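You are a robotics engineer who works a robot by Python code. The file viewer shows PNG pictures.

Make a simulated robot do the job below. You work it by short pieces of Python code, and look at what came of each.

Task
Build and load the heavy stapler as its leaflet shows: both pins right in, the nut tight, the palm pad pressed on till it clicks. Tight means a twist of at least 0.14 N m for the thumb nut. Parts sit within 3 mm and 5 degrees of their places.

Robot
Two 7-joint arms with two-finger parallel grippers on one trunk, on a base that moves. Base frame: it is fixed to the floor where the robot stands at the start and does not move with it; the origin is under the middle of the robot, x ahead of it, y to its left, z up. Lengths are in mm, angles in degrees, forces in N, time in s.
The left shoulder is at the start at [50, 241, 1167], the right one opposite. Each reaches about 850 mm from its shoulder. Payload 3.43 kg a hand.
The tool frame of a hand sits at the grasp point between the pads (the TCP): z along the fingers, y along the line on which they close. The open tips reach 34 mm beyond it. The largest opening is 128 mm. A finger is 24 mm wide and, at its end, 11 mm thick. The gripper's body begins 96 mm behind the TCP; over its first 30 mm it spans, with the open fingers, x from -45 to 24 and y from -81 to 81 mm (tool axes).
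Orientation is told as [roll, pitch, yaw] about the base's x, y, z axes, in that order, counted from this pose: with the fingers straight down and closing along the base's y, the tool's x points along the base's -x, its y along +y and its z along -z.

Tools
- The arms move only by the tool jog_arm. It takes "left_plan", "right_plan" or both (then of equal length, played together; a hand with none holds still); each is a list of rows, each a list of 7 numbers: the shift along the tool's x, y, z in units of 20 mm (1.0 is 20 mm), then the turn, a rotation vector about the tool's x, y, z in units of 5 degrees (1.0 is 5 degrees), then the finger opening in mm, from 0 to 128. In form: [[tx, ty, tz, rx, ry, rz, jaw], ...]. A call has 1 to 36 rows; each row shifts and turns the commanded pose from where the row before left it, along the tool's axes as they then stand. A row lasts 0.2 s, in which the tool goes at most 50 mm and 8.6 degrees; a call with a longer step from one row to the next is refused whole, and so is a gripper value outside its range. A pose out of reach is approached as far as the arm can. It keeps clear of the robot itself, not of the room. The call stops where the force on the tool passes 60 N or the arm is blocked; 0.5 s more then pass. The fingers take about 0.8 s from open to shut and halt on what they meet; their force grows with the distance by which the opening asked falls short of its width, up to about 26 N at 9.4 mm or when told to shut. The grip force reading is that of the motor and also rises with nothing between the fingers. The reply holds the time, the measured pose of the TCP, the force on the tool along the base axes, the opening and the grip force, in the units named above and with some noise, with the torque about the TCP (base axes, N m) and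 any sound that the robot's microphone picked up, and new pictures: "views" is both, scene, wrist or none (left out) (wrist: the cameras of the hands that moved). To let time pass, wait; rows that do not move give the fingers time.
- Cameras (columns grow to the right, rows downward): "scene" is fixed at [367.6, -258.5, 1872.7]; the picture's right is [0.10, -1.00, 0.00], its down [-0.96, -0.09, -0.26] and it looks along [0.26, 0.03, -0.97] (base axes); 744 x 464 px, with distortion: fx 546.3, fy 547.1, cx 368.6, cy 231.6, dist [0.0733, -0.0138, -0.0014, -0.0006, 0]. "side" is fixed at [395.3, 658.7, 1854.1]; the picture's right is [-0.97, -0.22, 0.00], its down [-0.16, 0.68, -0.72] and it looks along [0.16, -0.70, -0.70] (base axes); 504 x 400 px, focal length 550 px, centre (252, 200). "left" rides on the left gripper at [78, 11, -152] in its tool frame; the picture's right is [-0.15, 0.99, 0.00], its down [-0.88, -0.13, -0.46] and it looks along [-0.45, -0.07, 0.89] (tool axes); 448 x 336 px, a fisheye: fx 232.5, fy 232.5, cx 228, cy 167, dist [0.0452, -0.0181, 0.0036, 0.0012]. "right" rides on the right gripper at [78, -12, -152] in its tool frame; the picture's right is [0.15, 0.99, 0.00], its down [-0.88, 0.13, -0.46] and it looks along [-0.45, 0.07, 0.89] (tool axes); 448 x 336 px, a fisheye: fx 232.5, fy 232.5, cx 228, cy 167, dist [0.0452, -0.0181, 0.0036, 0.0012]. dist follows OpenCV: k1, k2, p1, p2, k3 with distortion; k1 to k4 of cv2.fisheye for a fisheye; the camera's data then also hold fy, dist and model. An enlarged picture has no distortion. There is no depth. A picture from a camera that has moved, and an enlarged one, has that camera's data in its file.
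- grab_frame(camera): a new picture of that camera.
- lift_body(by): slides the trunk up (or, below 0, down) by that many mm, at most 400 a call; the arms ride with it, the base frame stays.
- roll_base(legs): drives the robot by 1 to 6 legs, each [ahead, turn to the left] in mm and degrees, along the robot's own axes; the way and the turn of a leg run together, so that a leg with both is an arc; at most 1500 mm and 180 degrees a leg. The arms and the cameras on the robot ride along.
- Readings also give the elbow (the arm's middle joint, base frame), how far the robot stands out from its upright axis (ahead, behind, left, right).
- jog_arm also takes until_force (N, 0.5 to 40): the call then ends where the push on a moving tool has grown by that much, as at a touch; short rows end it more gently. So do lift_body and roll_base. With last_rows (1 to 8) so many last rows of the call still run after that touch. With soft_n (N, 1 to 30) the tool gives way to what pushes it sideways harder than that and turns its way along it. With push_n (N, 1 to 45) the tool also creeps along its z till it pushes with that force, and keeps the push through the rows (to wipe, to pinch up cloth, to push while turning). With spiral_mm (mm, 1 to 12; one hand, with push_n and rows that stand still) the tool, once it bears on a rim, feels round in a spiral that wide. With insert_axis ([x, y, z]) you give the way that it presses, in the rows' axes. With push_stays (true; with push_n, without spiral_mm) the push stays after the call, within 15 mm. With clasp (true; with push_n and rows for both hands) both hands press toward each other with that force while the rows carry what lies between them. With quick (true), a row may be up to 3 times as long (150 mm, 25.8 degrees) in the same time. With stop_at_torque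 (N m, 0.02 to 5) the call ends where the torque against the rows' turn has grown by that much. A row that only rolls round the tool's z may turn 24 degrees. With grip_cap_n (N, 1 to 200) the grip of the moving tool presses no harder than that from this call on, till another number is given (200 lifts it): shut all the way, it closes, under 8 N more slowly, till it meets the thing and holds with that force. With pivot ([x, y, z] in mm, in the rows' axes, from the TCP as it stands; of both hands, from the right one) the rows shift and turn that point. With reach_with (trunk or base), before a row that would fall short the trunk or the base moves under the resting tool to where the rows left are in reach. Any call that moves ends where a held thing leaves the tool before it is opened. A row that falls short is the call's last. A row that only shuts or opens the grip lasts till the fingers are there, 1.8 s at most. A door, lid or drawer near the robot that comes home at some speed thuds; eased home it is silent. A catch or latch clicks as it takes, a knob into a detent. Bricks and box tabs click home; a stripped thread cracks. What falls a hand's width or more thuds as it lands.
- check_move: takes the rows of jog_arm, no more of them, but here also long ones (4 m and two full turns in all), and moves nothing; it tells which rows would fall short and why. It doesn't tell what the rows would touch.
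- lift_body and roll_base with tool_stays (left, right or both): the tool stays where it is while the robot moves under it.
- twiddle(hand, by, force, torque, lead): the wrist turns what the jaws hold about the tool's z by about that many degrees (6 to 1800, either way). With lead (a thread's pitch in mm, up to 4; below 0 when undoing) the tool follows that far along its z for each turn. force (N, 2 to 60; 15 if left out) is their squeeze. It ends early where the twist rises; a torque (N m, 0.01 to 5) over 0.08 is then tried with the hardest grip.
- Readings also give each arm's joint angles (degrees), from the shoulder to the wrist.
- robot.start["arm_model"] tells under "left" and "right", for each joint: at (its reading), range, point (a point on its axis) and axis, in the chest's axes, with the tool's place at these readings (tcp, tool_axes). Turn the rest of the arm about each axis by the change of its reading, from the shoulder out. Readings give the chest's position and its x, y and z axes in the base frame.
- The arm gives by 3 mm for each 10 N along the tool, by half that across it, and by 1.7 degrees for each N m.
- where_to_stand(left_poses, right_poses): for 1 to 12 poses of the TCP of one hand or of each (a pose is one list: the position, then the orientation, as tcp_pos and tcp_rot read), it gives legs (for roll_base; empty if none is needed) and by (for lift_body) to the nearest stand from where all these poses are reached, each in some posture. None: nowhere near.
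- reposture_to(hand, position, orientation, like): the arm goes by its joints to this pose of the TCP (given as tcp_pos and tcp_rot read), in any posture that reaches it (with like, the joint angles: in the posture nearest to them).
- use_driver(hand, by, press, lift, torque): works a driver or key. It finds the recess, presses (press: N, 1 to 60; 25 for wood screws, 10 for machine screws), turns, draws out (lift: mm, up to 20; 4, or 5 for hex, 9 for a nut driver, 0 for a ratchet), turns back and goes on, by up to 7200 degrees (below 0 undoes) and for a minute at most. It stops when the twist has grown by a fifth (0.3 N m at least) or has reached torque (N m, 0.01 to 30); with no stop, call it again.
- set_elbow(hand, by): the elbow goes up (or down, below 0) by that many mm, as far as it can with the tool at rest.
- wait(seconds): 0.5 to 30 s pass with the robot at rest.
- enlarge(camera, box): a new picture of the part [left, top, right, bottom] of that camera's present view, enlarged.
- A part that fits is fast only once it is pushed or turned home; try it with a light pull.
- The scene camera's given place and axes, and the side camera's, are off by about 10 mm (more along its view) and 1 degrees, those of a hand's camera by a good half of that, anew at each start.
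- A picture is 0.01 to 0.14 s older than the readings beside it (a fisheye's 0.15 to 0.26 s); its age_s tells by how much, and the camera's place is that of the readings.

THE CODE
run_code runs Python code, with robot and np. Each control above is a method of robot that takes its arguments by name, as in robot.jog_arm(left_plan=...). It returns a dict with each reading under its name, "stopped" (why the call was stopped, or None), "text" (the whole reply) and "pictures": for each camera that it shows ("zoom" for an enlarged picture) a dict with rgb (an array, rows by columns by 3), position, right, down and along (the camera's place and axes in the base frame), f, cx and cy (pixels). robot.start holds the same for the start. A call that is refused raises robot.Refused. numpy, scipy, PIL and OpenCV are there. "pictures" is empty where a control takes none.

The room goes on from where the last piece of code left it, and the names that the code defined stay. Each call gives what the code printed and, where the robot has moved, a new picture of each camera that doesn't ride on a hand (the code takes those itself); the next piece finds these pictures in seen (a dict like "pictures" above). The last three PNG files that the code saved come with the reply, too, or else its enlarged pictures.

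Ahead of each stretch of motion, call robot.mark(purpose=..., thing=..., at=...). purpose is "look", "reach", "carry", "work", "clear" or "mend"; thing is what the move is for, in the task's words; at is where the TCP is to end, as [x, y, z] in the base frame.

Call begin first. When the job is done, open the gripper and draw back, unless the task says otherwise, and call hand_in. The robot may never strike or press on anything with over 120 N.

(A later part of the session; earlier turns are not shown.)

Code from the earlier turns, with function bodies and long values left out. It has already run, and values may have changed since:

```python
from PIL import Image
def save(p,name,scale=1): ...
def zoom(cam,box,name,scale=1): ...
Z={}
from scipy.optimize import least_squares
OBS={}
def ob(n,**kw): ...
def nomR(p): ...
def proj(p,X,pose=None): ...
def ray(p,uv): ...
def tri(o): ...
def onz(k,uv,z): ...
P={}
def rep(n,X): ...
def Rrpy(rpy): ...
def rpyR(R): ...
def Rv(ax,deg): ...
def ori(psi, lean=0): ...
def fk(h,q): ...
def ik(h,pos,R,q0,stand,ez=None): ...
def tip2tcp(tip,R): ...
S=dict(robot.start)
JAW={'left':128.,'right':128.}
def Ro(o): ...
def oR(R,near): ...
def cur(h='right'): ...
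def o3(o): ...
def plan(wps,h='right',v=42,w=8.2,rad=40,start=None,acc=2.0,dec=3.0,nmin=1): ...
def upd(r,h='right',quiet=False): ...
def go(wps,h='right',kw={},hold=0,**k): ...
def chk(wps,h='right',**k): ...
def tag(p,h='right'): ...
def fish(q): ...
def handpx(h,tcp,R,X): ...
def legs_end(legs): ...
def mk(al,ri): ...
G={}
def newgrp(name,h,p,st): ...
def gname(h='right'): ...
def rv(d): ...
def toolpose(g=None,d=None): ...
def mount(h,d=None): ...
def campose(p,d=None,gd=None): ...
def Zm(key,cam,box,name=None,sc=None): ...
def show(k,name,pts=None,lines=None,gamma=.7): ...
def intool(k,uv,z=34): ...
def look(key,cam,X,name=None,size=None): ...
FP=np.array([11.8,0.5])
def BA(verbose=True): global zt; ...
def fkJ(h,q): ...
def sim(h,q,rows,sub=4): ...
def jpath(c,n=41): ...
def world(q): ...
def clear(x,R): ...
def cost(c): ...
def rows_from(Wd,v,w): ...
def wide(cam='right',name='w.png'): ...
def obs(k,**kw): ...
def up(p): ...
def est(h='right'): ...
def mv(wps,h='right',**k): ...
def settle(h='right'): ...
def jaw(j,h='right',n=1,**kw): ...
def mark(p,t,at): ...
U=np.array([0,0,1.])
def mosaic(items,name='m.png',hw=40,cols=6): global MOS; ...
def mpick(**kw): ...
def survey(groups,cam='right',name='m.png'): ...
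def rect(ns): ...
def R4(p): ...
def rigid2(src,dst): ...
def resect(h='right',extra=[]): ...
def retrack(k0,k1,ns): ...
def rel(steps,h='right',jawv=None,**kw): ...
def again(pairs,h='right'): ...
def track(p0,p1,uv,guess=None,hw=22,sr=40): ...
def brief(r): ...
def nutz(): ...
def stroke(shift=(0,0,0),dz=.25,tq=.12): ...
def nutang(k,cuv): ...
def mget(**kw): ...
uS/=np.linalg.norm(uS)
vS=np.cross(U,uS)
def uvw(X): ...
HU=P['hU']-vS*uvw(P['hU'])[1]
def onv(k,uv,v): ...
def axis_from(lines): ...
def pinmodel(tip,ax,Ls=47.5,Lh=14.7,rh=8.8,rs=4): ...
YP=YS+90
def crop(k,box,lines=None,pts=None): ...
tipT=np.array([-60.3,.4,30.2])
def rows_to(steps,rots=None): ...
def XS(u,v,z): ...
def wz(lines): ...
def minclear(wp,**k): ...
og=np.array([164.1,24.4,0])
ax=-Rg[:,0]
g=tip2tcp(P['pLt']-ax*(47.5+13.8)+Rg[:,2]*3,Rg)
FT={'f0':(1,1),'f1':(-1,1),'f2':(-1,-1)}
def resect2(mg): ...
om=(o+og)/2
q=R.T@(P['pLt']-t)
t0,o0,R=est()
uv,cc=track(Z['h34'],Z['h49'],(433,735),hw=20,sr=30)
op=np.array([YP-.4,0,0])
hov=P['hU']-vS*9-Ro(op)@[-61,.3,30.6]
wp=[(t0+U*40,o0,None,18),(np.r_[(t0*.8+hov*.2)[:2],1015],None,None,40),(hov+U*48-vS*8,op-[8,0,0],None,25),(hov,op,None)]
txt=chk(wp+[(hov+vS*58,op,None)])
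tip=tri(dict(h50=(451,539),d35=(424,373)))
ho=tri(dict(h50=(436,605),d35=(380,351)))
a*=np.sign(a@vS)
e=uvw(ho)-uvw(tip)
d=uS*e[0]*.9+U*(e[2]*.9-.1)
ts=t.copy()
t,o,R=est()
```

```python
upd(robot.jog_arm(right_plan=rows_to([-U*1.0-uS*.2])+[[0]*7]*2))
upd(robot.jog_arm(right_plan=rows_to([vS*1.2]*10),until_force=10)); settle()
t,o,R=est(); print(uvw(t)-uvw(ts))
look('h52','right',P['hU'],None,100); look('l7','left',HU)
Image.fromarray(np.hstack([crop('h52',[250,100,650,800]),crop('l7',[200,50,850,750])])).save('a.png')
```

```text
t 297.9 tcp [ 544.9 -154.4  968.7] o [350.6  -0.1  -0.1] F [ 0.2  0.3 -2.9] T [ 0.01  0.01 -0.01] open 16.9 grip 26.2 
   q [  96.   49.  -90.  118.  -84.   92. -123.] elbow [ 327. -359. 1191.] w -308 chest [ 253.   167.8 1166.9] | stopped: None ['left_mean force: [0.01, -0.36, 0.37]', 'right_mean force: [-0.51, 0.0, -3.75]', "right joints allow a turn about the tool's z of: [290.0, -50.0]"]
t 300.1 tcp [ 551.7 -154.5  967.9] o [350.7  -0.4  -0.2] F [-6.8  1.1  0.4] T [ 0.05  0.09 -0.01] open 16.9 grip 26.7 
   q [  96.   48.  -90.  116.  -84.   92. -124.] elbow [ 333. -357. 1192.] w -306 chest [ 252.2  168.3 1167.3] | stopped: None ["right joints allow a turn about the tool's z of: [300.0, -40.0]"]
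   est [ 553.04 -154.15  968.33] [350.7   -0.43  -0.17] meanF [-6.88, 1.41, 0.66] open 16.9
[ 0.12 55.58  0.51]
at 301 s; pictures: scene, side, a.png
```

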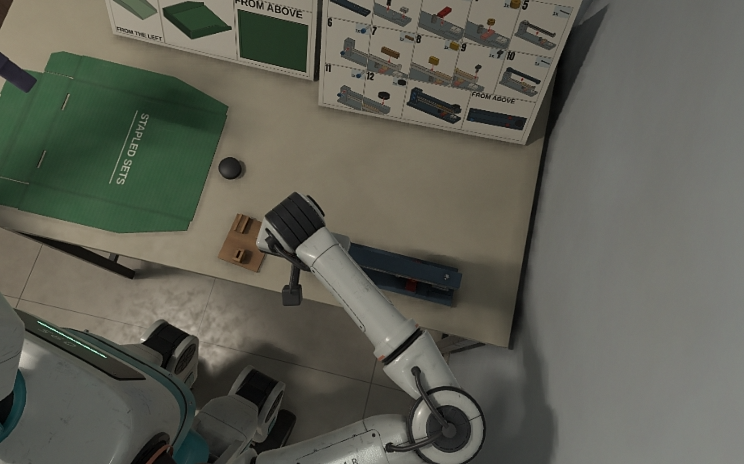

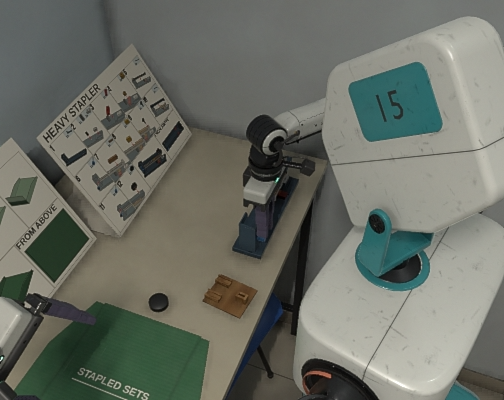

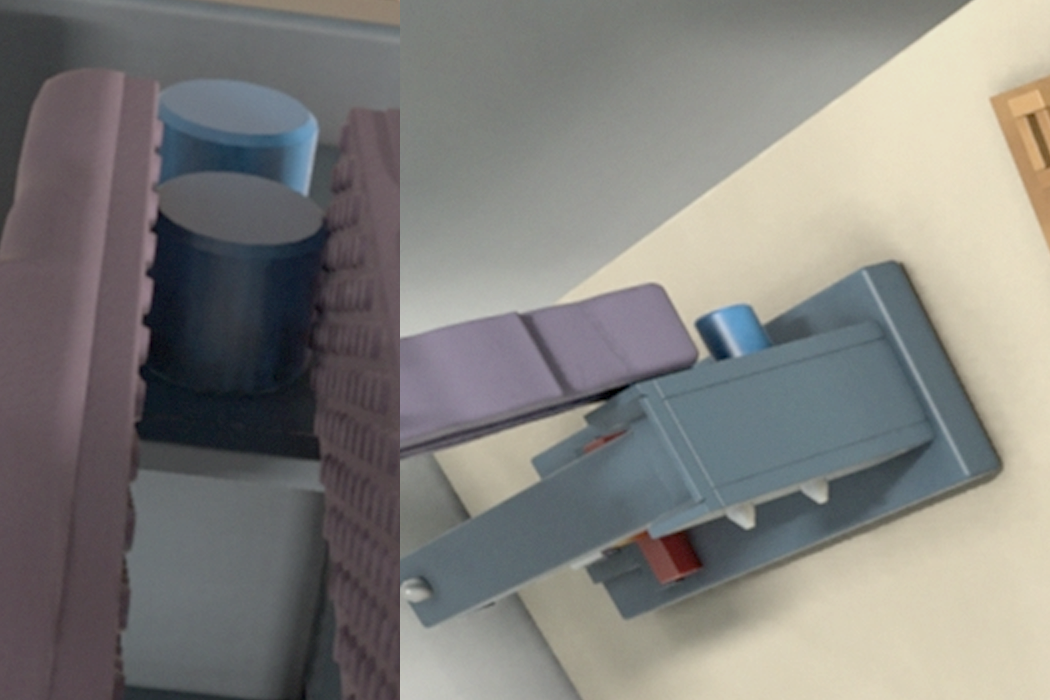

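```python
ob('pad',s4=(265,366),d5=(553,733),l1=(822,993)); P['pad']=tri(OBS['pad']); print(P['pad'],np.linalg.norm(onz('s4',(158,372),P['pad'][2])-P['pad']))
t0,o0,_=est(); g=np.r_[P['pad'][:2],863+34]; yp=265
mark('clear','upper pin',t0+U*55)
upd(robot.jog_arm(right_plan=rows_to([-vS*2])+[[0]*6+[28.]])); JAW['right']=28; t0,o0,_=est()
wp=[(t0-vS*12+U*10,o0,30,8),(t0-vS*10+U*60,o0-[6,0,0],36,25),(g+U*90,yp+8,54,40),(g+U*22,yp,54)]
txt=chk(wp+[(g,yp,54)]); print(txt)
if txt[0].startswith('every'):
    mark('reach','palm pad',g); r=mv(wp,dec=4); settle(); print(g+U*22)
    th=np.linspace(0,2*np.pi,60); CIR=np.column_stack([np.cos(th),np.sin(th),0*th])
    look('h53','right',P['pad'],None,100); show('h53','a.png',[P['pad']],[P['pad']+20*CIR])
    look('d37','side',P['hU'],'b.png'); look('s24','scene',XS(215,0,940)); look('d38','side',XS(215,0,930),'c.png')
```

```text
[743.13  34.71 870.56] 21.09630853609112
t 301.5 tcp [ 553.8 -156.3  968.1] o [350.7   0.1  -0.1] F [ 0.   0.1 -0.2] T [-0.01  0.02 -0.01] open 27.7 grip 0.1 
   q [  96.   48.  -90.  116.  -84.   92. -125.] elbow [ 332. -362. 1188.] w -310 chest [ 253.5  168.7 1167. ] | stopped: None ["right joints allow a turn about the tool's z of: [300.0, -40.0]"]
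('every row is in reach', 15)
t 304.9 tcp [744.   32.2 917.3] o [264.6   0.1  -0. ] F [-1.1  0.8  0.4] T [-0.01 -0.02  0.02] open 52.8 grip 0.0 
   q [ 93.  -4. -97.  61. -84.  85. -42.] elbow [ 510. -154. 1178.] w -79 chest [ 251.9  168.5 1167.9] | stopped: None ["right joints allow a turn about the tool's z of: [220.0, -130.0]"]
   est [744.97  33.07 917.8 ] [264.72   0.11  -0.22] meanF [-0.03, 0.21, 0.16] open 52.8
[743.13  34.71 919.  ]
at 305 s; pictures: scene, side, a.png, b.png, c.png
```

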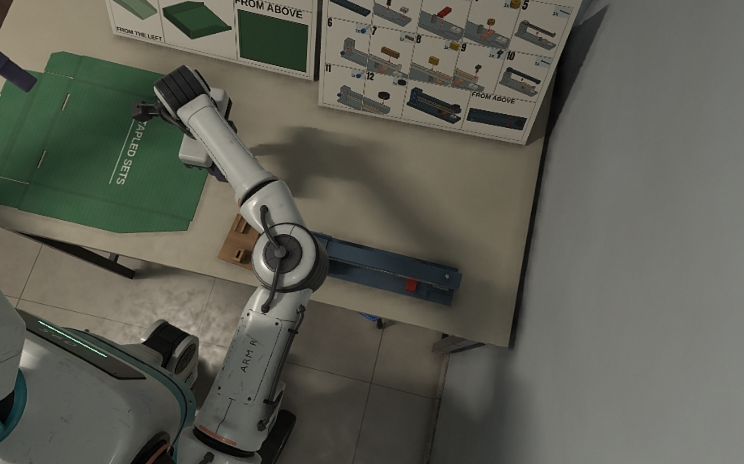

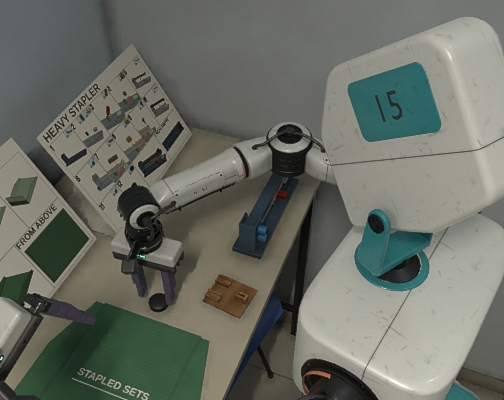

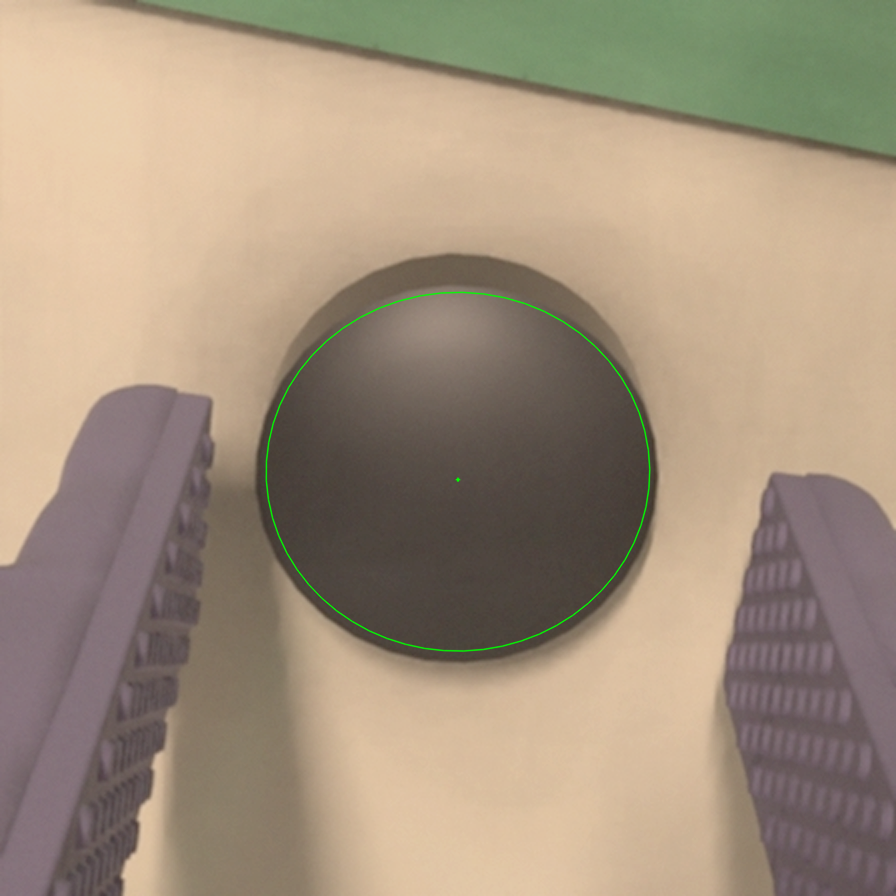

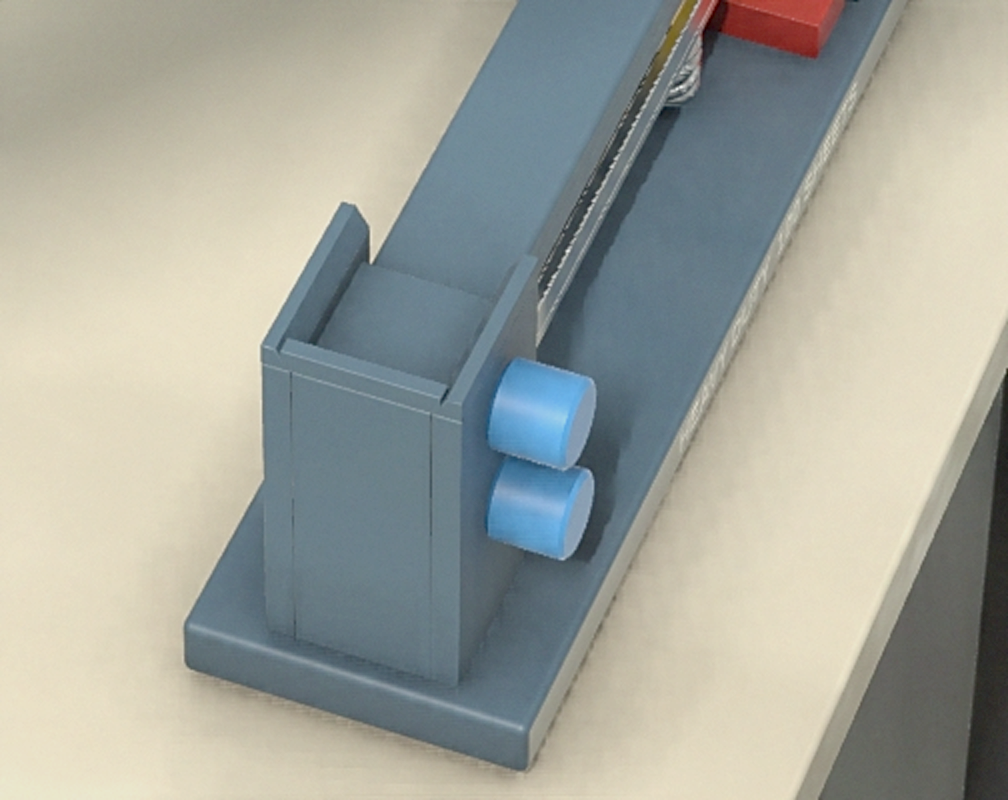

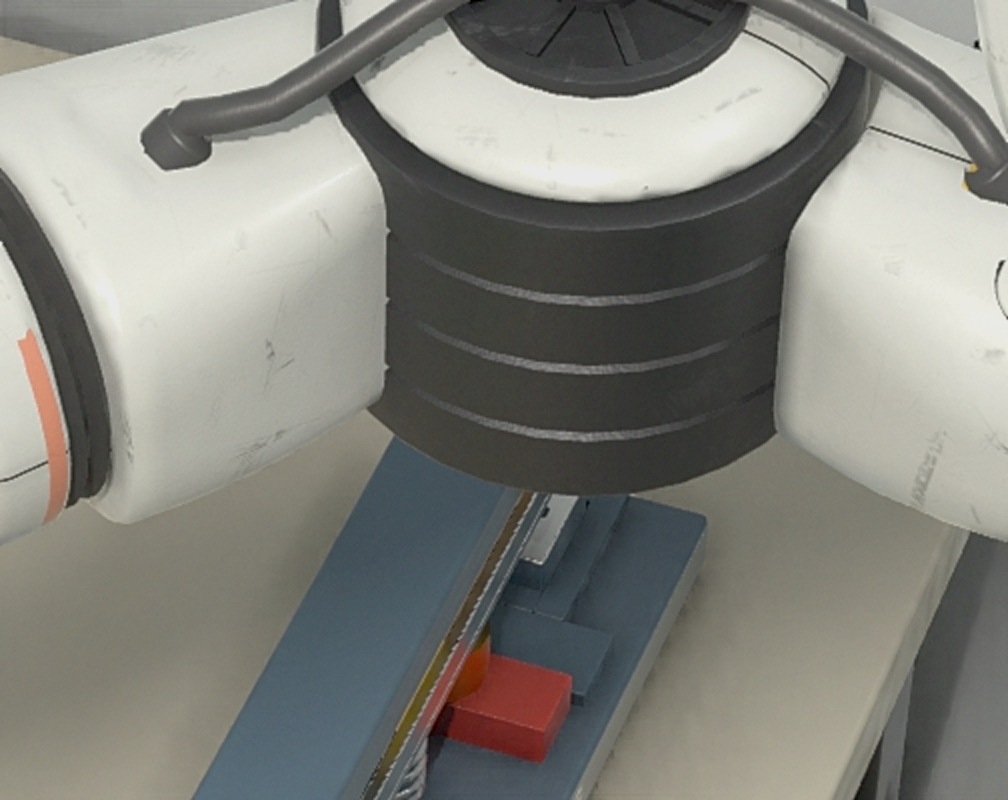

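```python
print(est())
uv=track(Z['s21'],Z['s24'],(647,356),hw=22,sr=20); print(uv)
print(g,yp,P['pad'])
```

```text
(array([744.97,  33.07, 917.8 ]), array([264.72,   0.11,  -0.22]), array([[ 0.09,  1.  ,  0.  ],
       [ 1.  , -0.09, -0.  ],
       [-0.  ,  0.  , -1.  ]]))
((np.float64(640.0713686421514), np.float64(353.6177532374859)), np.float32(0.9935861))
[743.13  34.71 897.  ] 265 [743.13  34.71 870.56]
at 305 s; pictures: none, as the robot has not moved
```

```python
Xp=onz('s24',uv[0],951.4); print(Xp,uvw(Xp))
look('s25','scene',Xp,size=100); look('d25x','side',Xp,size=84); look('l25x','left',Xp,size=60)
circ=lambda c,r,n=36:[np.array(c)+r*np.array([np.cos(a),np.sin(a),0]) for a in np.linspace(0,2*np.pi,n+1)]
show('s25','a.png',[Xp],[circ(Xp-[0,0,8],4.5)])
show('d25x','b.png',[Xp],[circ(Xp-[0,0,8],4.5)])
show('l25x','c.png',[Xp],[circ(Xp-[0,0,8],4.5)])
```

```text
[ 551.05 -386.03  951.4 ] [228.9   -0.15 951.4 ]
at 305 s; pictures: a.png, b.png, c.png
```

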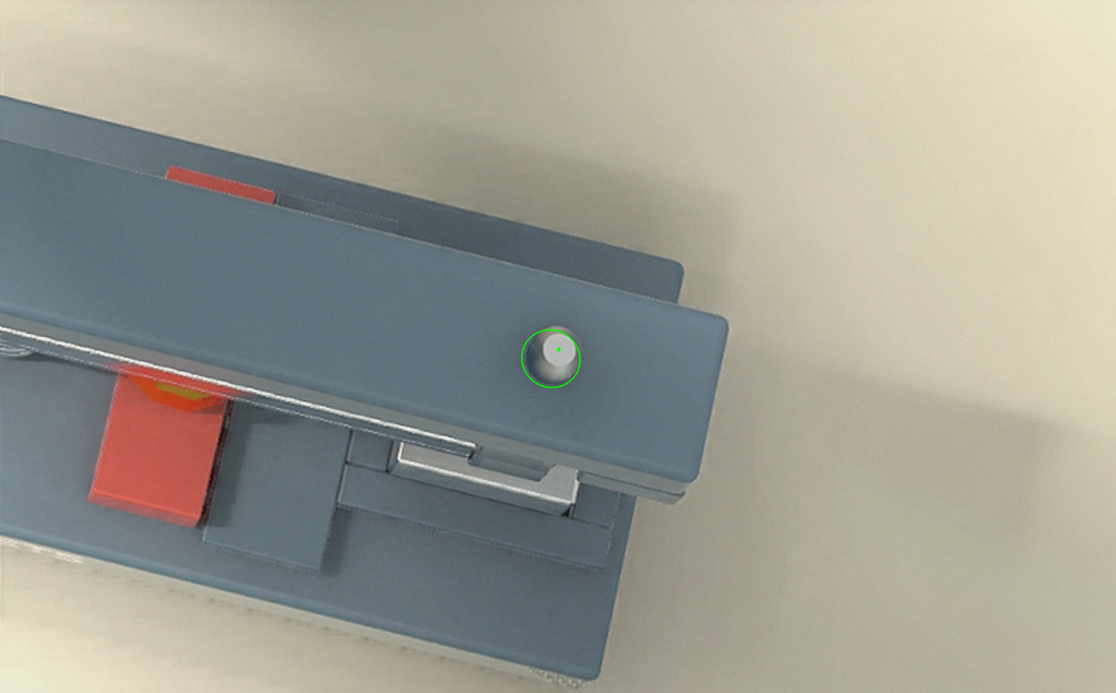

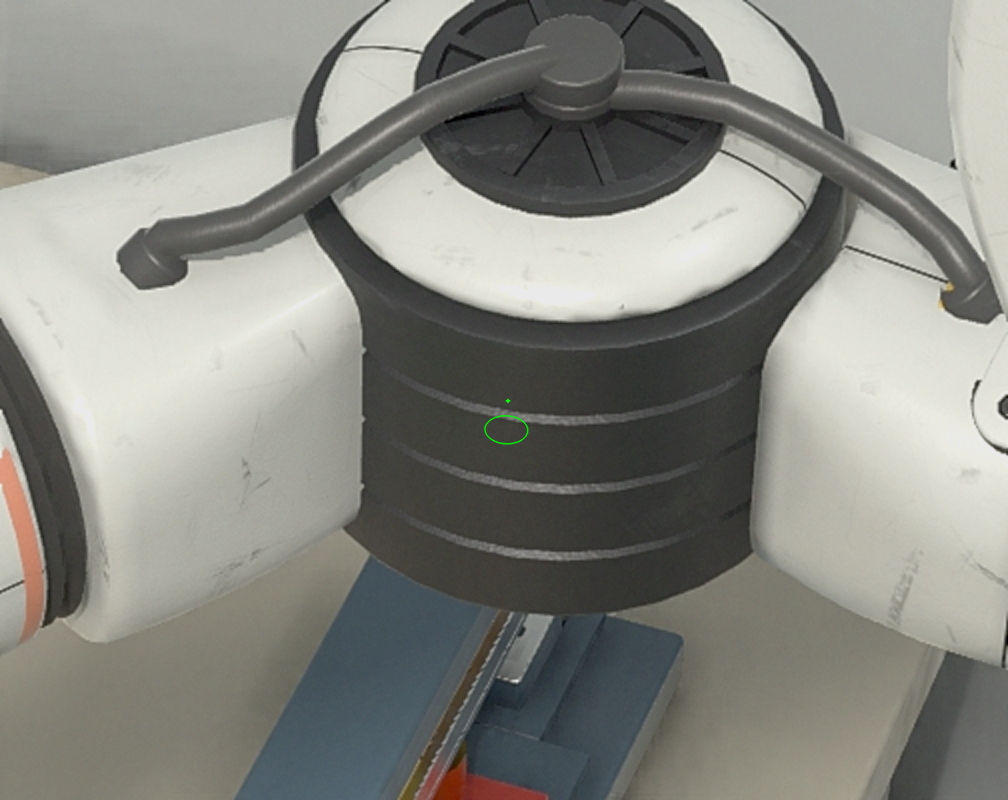

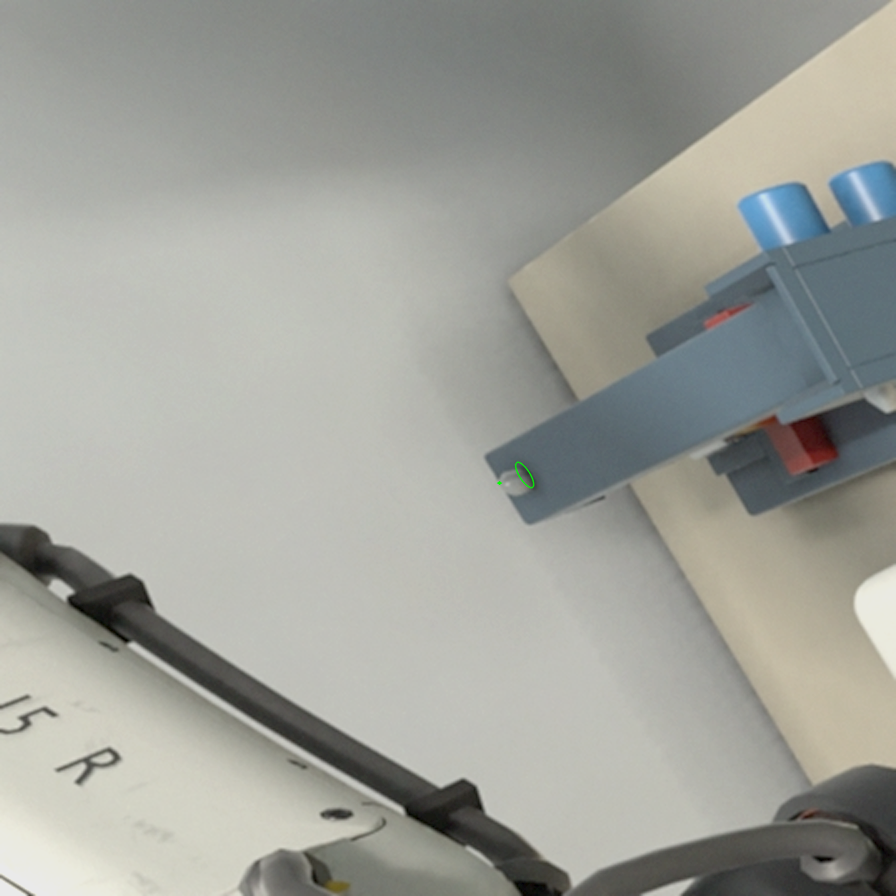

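```python
P['peg']=Xp
mark('reach','palm pad',g)
r=mv([(g,yp,50)],v=40,kw=dict(until_force=4))
print(est()[:2])
r=jaw(0)
settle(); print(est()[:2])
look('h54','right',P['pad'],size=130)
show('h54','a.png',[P['pad']],[circ(P['pad'],21)])
```

```text
t 306.7 tcp [741.7  35.6 897.2] o [265.    0.2   0.3] F [ 0.8  0.2 -0.1] T [0.01 0.01 0.02] open 49.7 grip 0.0 
   q [ 91.  -4. -98.  61. -85.  84. -42.] elbow [ 511. -150. 1169.] w -74 chest [ 252.   168.6 1167.9] | stopped: None ["right joints allow a turn about the tool's z of: [210.0, -130.0]"]
(array([741.69,  35.63, 896.85]), array([265.09,   0.19,   0.33]))
t 307.6 tcp [742.9  35.5 896.7] o [265.1  -0.2   0.6] F [ 0.4 -0.2 -0.3] T [-0.01  0.01  0.03] open 41.1 grip 25.8 
   q [ 91.  -4. -98.  61. -85.  83. -43.] elbow [ 510. -151. 1168.] w -76 chest [ 252.   168.7 1167.9] | stopped: None ['left_mean force: [0.27, 0.2, -0.28]', 'right_mean force: [0.15, 0.02, 0.19]', "right joints allow a turn about the tool's z of: [210.0, -130.0]"]
   est [742.68  35.19 896.21] [265.15  -0.13   0.51] meanF [0.05, 0.16, -0.02] open 41.1
(array([742.68,  35.19, 896.21]), array([265.15,  -0.13,   0.51]))
at 308 s; pictures: scene, side, a.png
```

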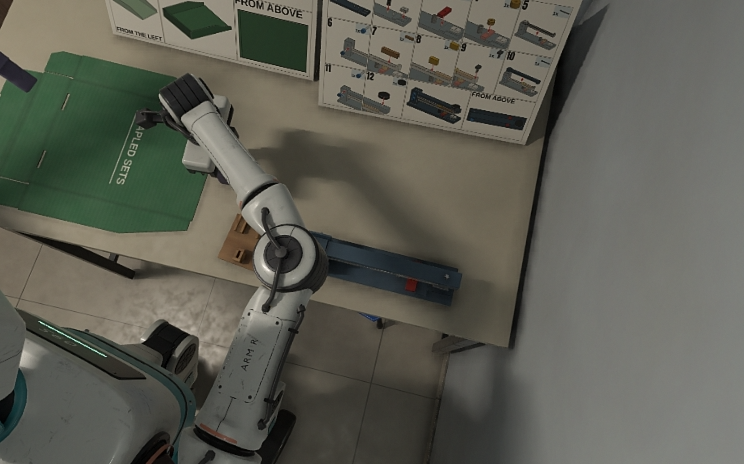

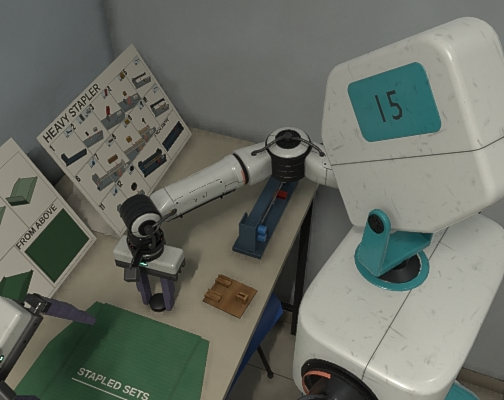

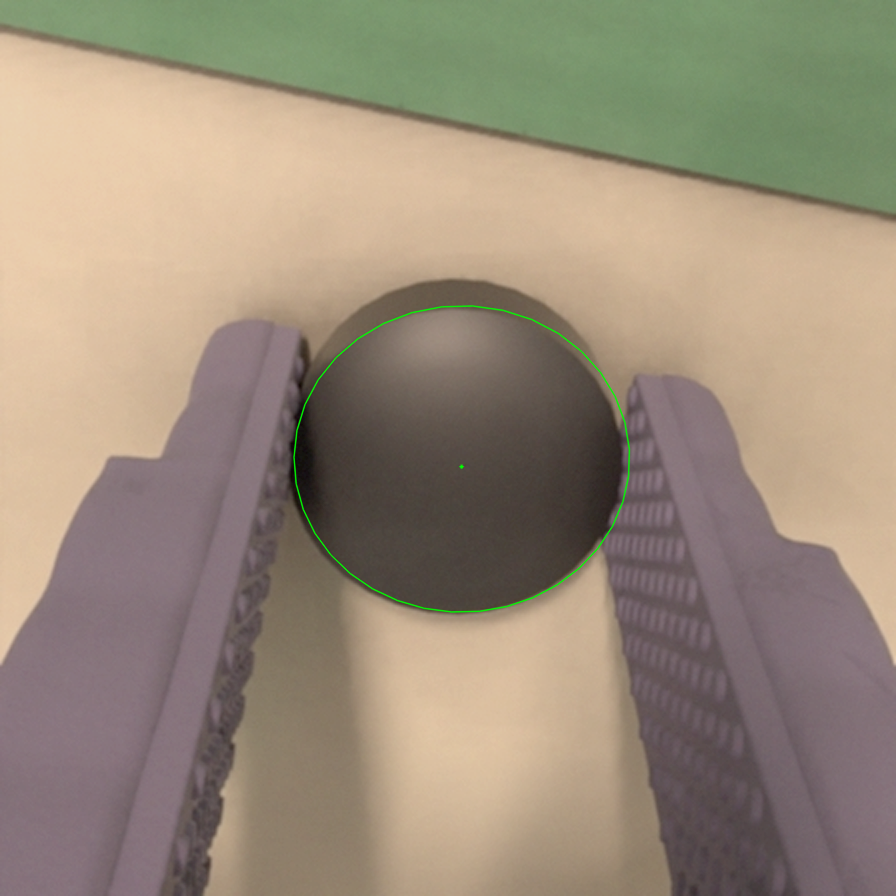

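```python
pc=intool('h54',(459,467),25.6); print(pc)
ZB=896.2-860   # pad bottom below the TCP
Rg=est()[2]; off=Rg@np.array([pc[0],pc[1],0]); print(off)
h=np.array([P['peg'][0]-off[0],P['peg'][1]-off[1],951.4+ZB+7])
W=[(np.array([738,24,1000.]),None,None,70),(np.array([h[0]+4,h[1]+9,1025.]),None,None,25),(h,263,None)]
print(chk(W))
```

```text
[-0.58  0.4  25.6 ]
[ 0.35 -0.61 -0.  ]
('every row is in reach', 16)
at 308 s; pictures: scene, side
```

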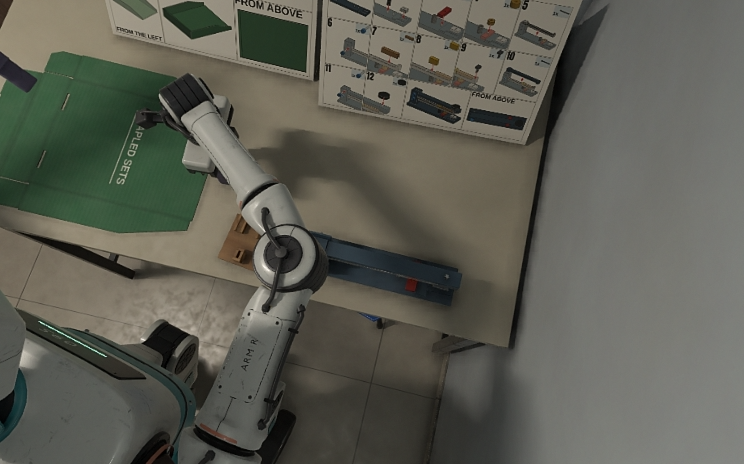

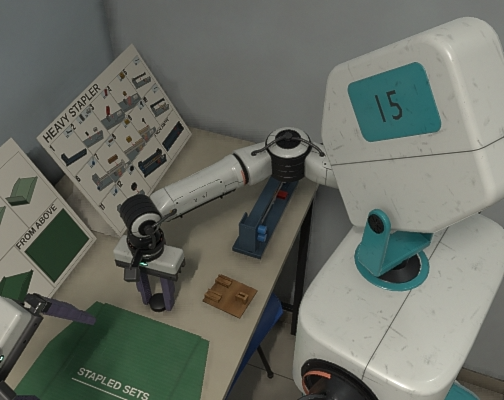

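```python
mark('carry','palm pad',h-[0,0,7])
r=mv(W)
settle(); t,o,R=est(); print(t,o,h)
padb=t+R@np.array([pc[0],pc[1],ZB]); print('pad bottom',padb,'peg',P['peg'])
look('h55','right',padb,size=150)
edge=lambda v,z=943.3:[XS(u,v,z) for u in (150,200,255)]
show('h55','a.png',[P['peg']],[circ(padb,21),circ(padb+[0,0,10.6],21),edge(13.2),edge(-13.6)])
look('l26x','left',padb,size=50)
show('l26x','b.png',[P['peg']],[circ(padb,21),circ(padb+[0,0,10.6],21)])
look('d26x','side',padb,size=60)
show('d26x','c.png',[P['peg']],[circ(padb,21),circ(padb+[0,0,10.6],21)])
```

```text
t 311.6 tcp [ 548.5 -384.9  996.2] o [262.8   0.1  -0.2] F [ 0.7 -0.3 -1.3] T [-0.03 -0.01 -0.05] open 41.1 grip 25.5 
   q [103.  64. -95.  89. -85.  96. -80.] elbow [ 249. -380. 1198.] w -340 chest [ 252.   168.5 1168.3] | stopped: None ["right joints allow a turn about the tool's z of: [250.0, -90.0]"]
   est [ 549.   -384.64  996.25] [262.8    0.17  -0.3 ] meanF [-0.3, -0.32, -0.2] open 41.1
[ 549.   -384.64  996.25] [262.8    0.17  -0.3 ] [ 550.71 -385.41  994.6 ]
pad bottom [ 549.49 -385.4   960.05] peg [ 551.05 -386.03  951.4 ]
at 312 s; pictures: scene, side, a.png, b.png, c.png
```

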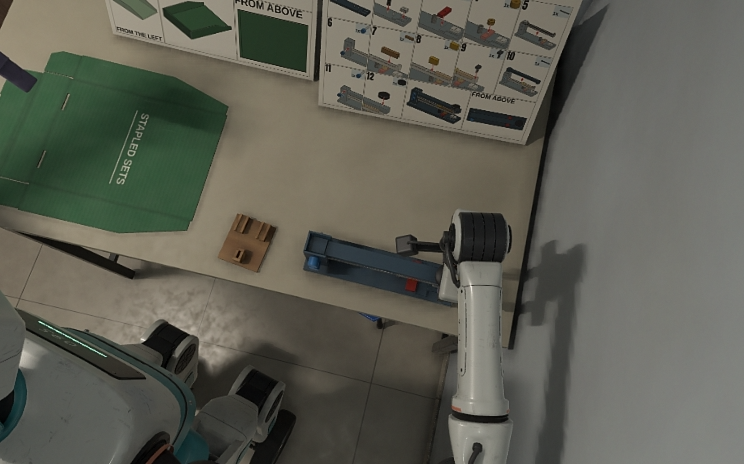

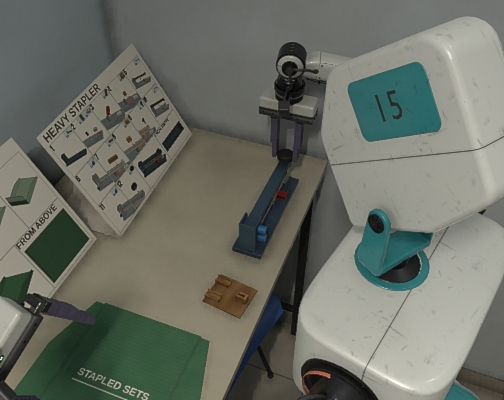

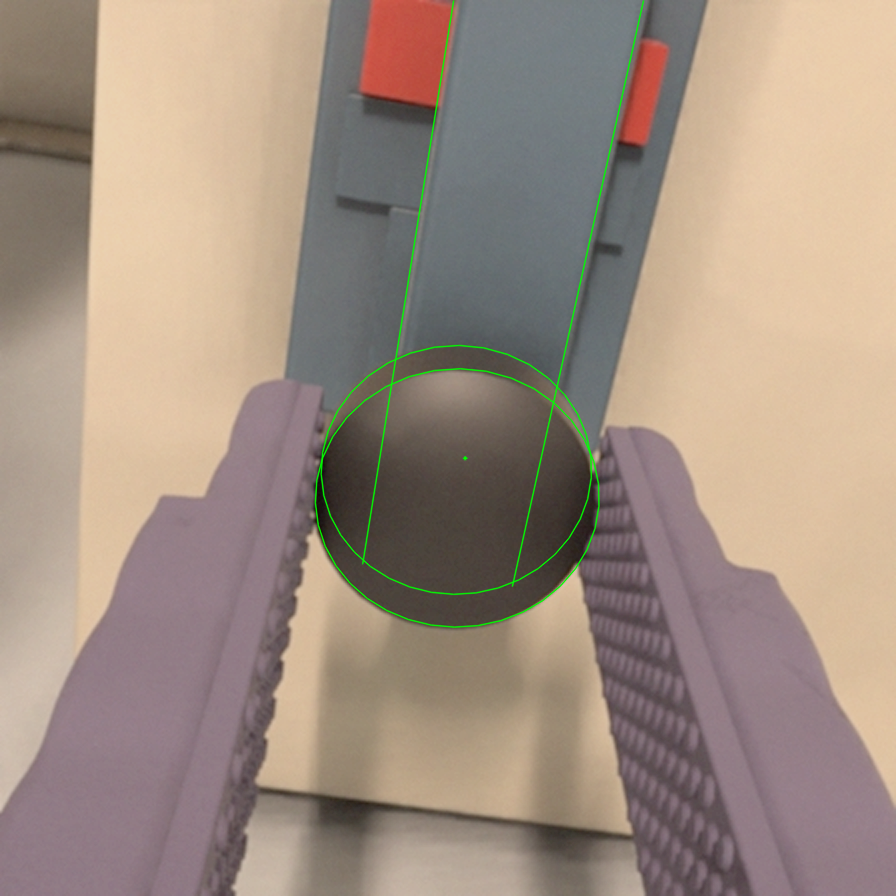

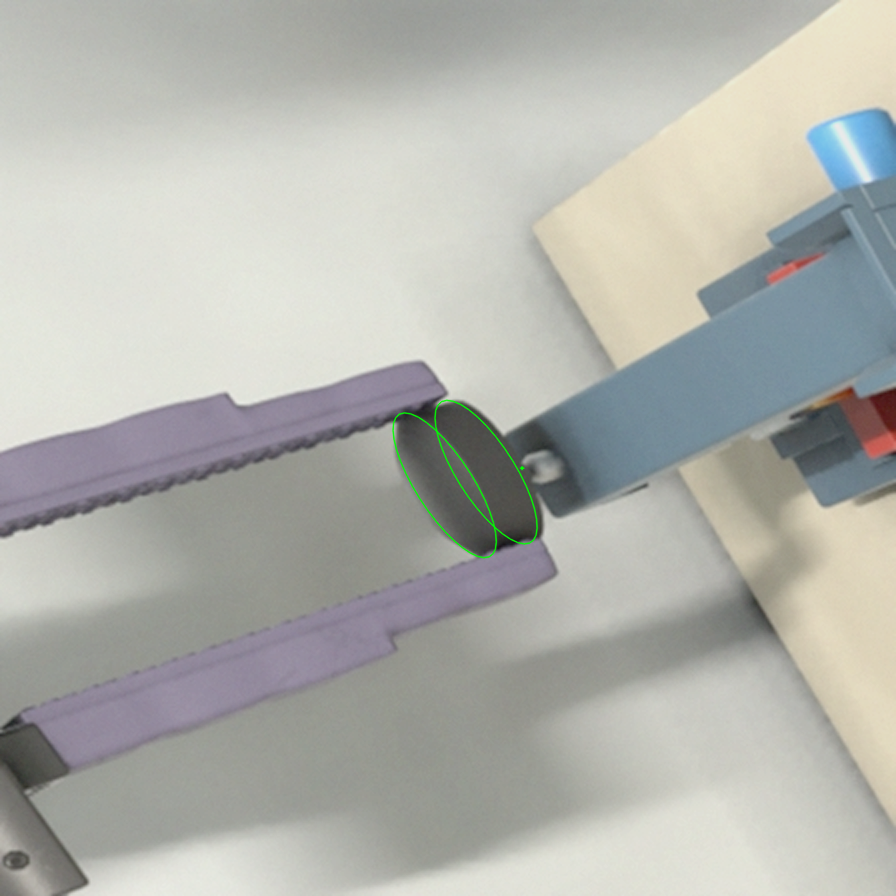

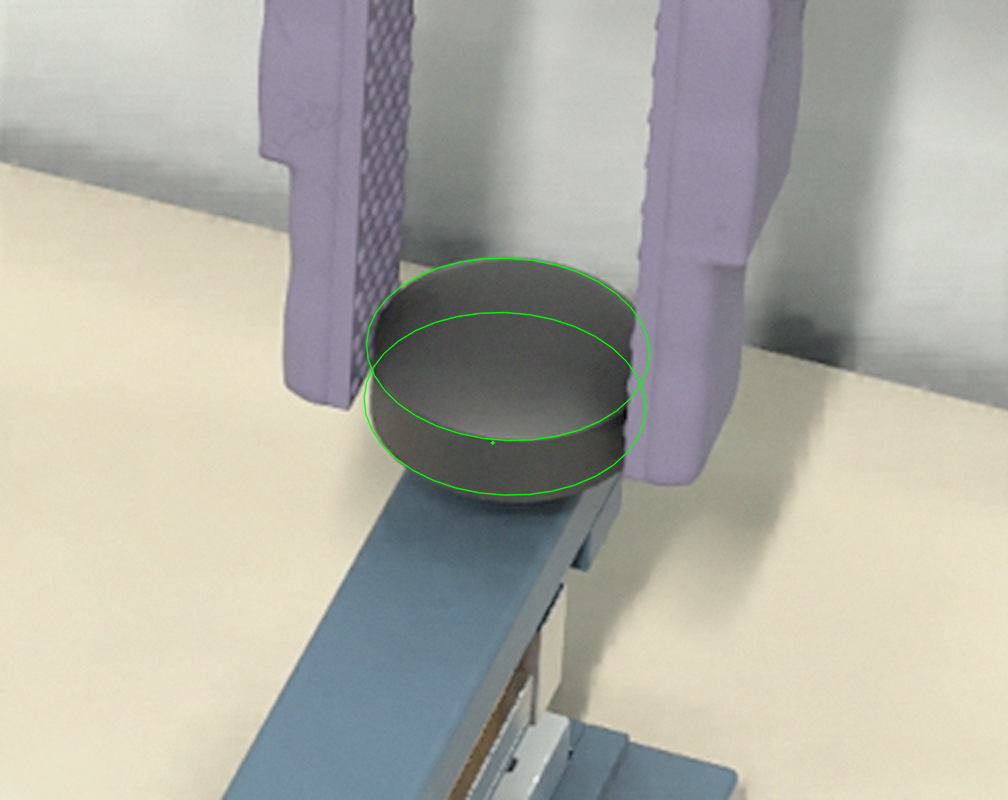

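```python
d=P['peg'][:2]-padb[:2]+np.array([.1,0]); print(d)
mark('carry','palm pad',[h[0],h[1],982])
r=rel([(d[0]*.6,d[1]*.6,-2.5),(d[0]*.4,d[1]*.4,-2.5),(0,0,-2),(0,0,-1.6)]+[(0,0,-1.2)]*7,until_force=4)
settle(); t,o,R=est()
padb=t+R@np.array([pc[0],pc[1],ZB]); print('pad bottom',padb,'peg',P['peg'])
look('h56','right',padb,size=150)
show('h56','a.png',[P['peg']],[circ(padb,21),circ(padb+[0,0,10.6],21),edge(13.2),edge(-13.6)])
look('l27x','left',padb,size=50)
show('l27x','b.png',[P['peg']],[circ(padb,21),circ(padb+[0,0,10.6],21)])
look('d27x','side',padb,size=60)
show('d27x','c.png',[P['peg']],[circ(padb,21),circ(padb+[0,0,10.6],21),edge(13.2),edge(-13.6)])
```

```text
[ 1.66 -0.63]
t 315.0 tcp [ 550.4 -385.8  980.3] o [262.8   0.2  -0.2] F [ 0.2 -0.8 -0.4] T [-0.05  0.07  0.  ] open 41.1 grip 26.3 
   q [101.  64. -96.  89. -86.  94. -80.] elbow [ 251. -381. 1193.] w -341 chest [ 252.   168.5 1168.2] | stopped: stopped in row 11 (right hand): the force on the tool changed by as much as was asked; the commanded pose now lies on the row's line, as far along as the tool got ["right joints allow a turn about the tool's z of: [250.0, -90.0]", 'heard: snap', "stopped in row 11 (right hand): the force on the tool changed by as much as was asked; the commanded pose now lies on the row's line, as far along as the tool got"]
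   est [ 551.06 -385.26  980.08] [262.85   0.24  -0.18] meanF [-0.27, -0.33, -0.79] open 41.1
pad bottom [ 551.47 -386.05  943.89] peg [ 551.05 -386.03  951.4 ]
at 316 s; pictures: scene, side, a.png, b.png, c.png
```

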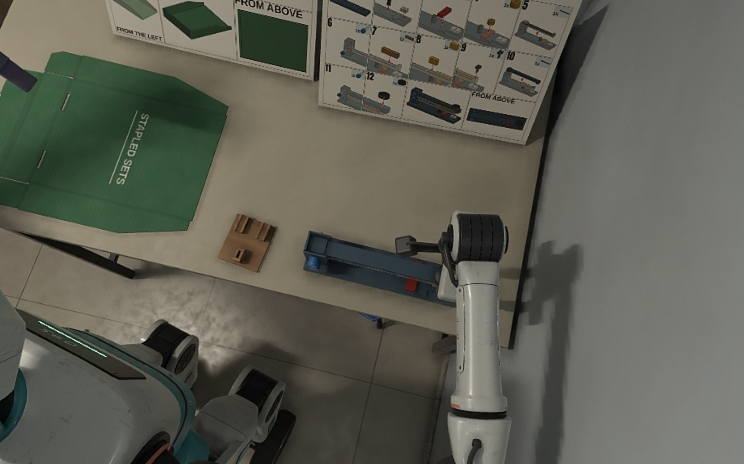

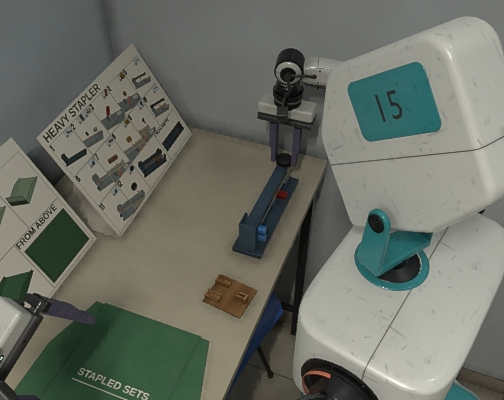

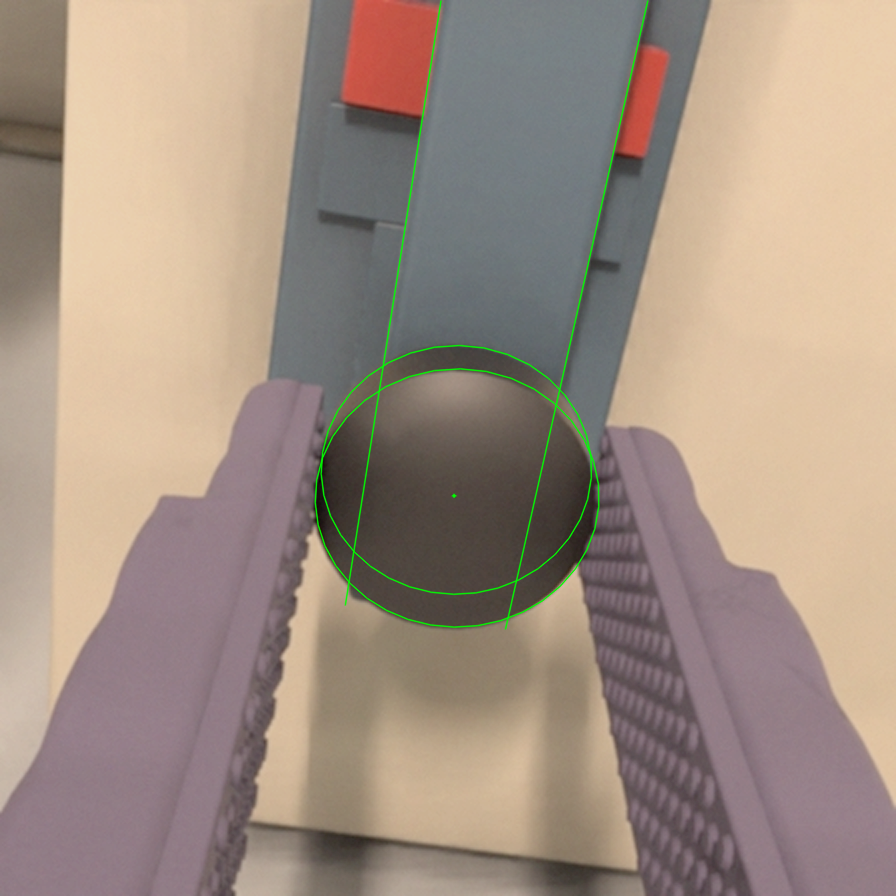

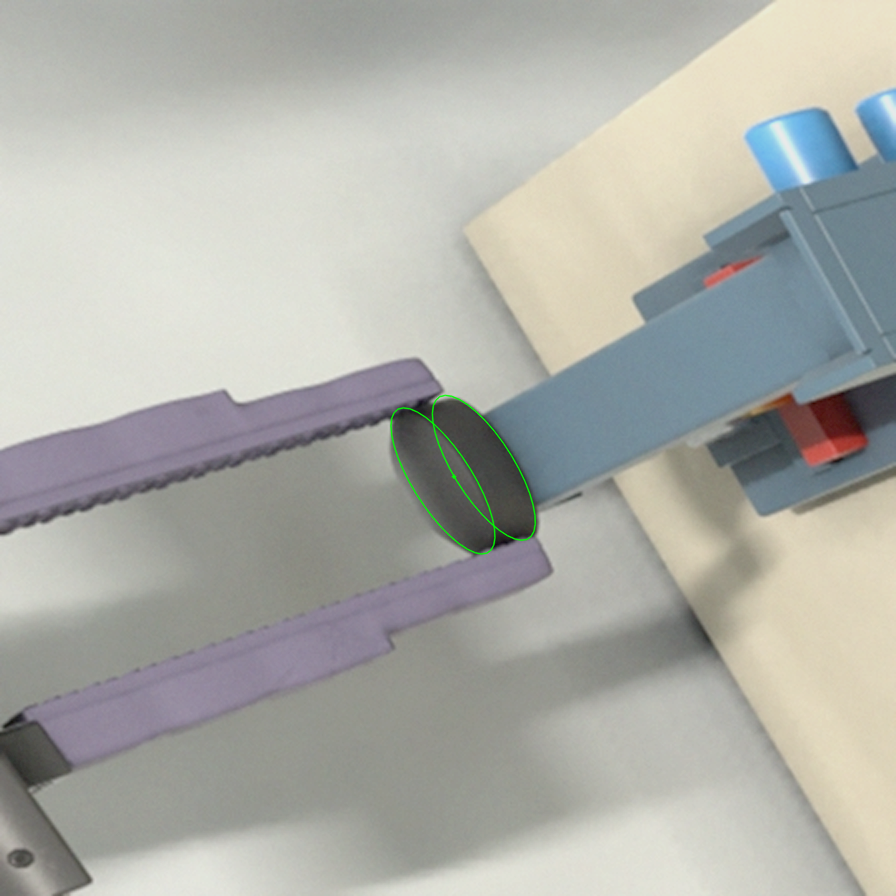

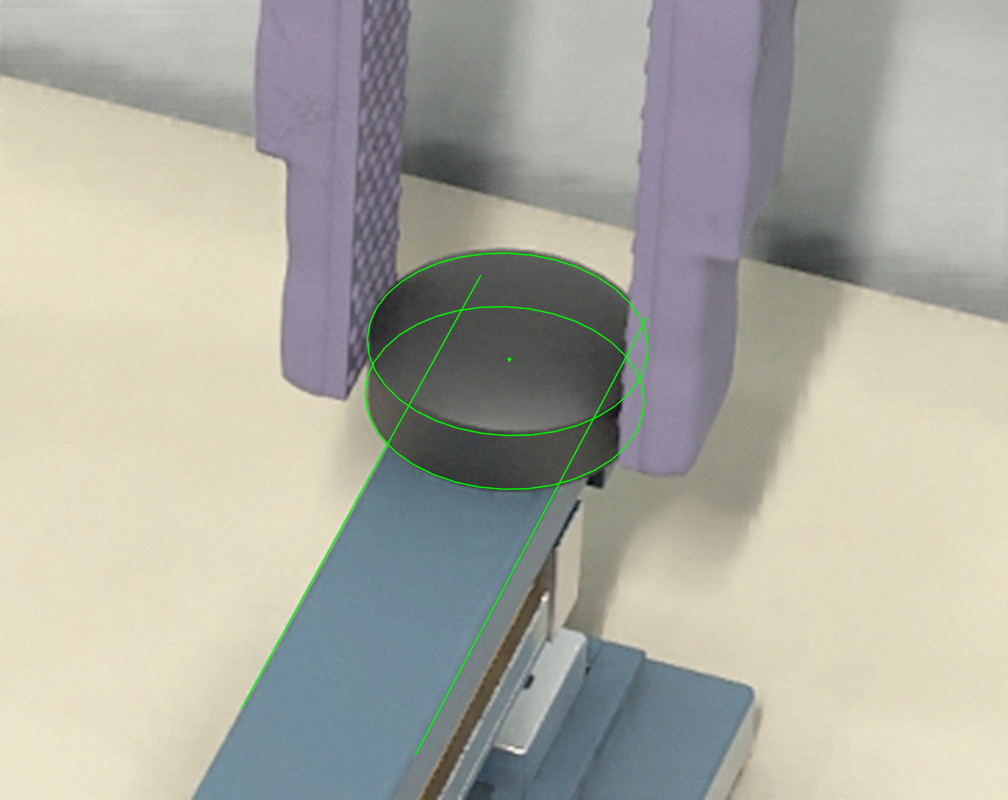

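```python
mark('work','palm pad',[t[0],t[1],979.3])
r=rel([(0,0,-.8)]*4,until_force=6)
settle(); t1=est()[0]
look('d28x','side',padb,size=60)
show('d28x','a.png',[P['peg']],[circ(padb,21),circ(padb+[0,0,10.6],21),edge(13.2),edge(-13.6)])
```

```text
t 316.5 tcp [ 549.9 -385.8  979.9] o [262.7   0.2  -0.3] F [-1.  -0.2  3.3] T [ 0.02  0.06 -0.01] open 41.1 grip 25.4 
   q [101.  64. -96.  89. -86.  94. -80.] elbow [ 253. -379. 1192.] w -339 chest [ 251.8  168.8 1168.4] | stopped: None ["right joints allow a turn about the tool's z of: [250.0, -90.0]"]
   est [ 550.74 -384.99  980.1 ] [262.79   0.17  -0.34] meanF [-0.24, -0.56, 3.17] open 41.1
at 317 s; pictures: scene, side, a.png
```

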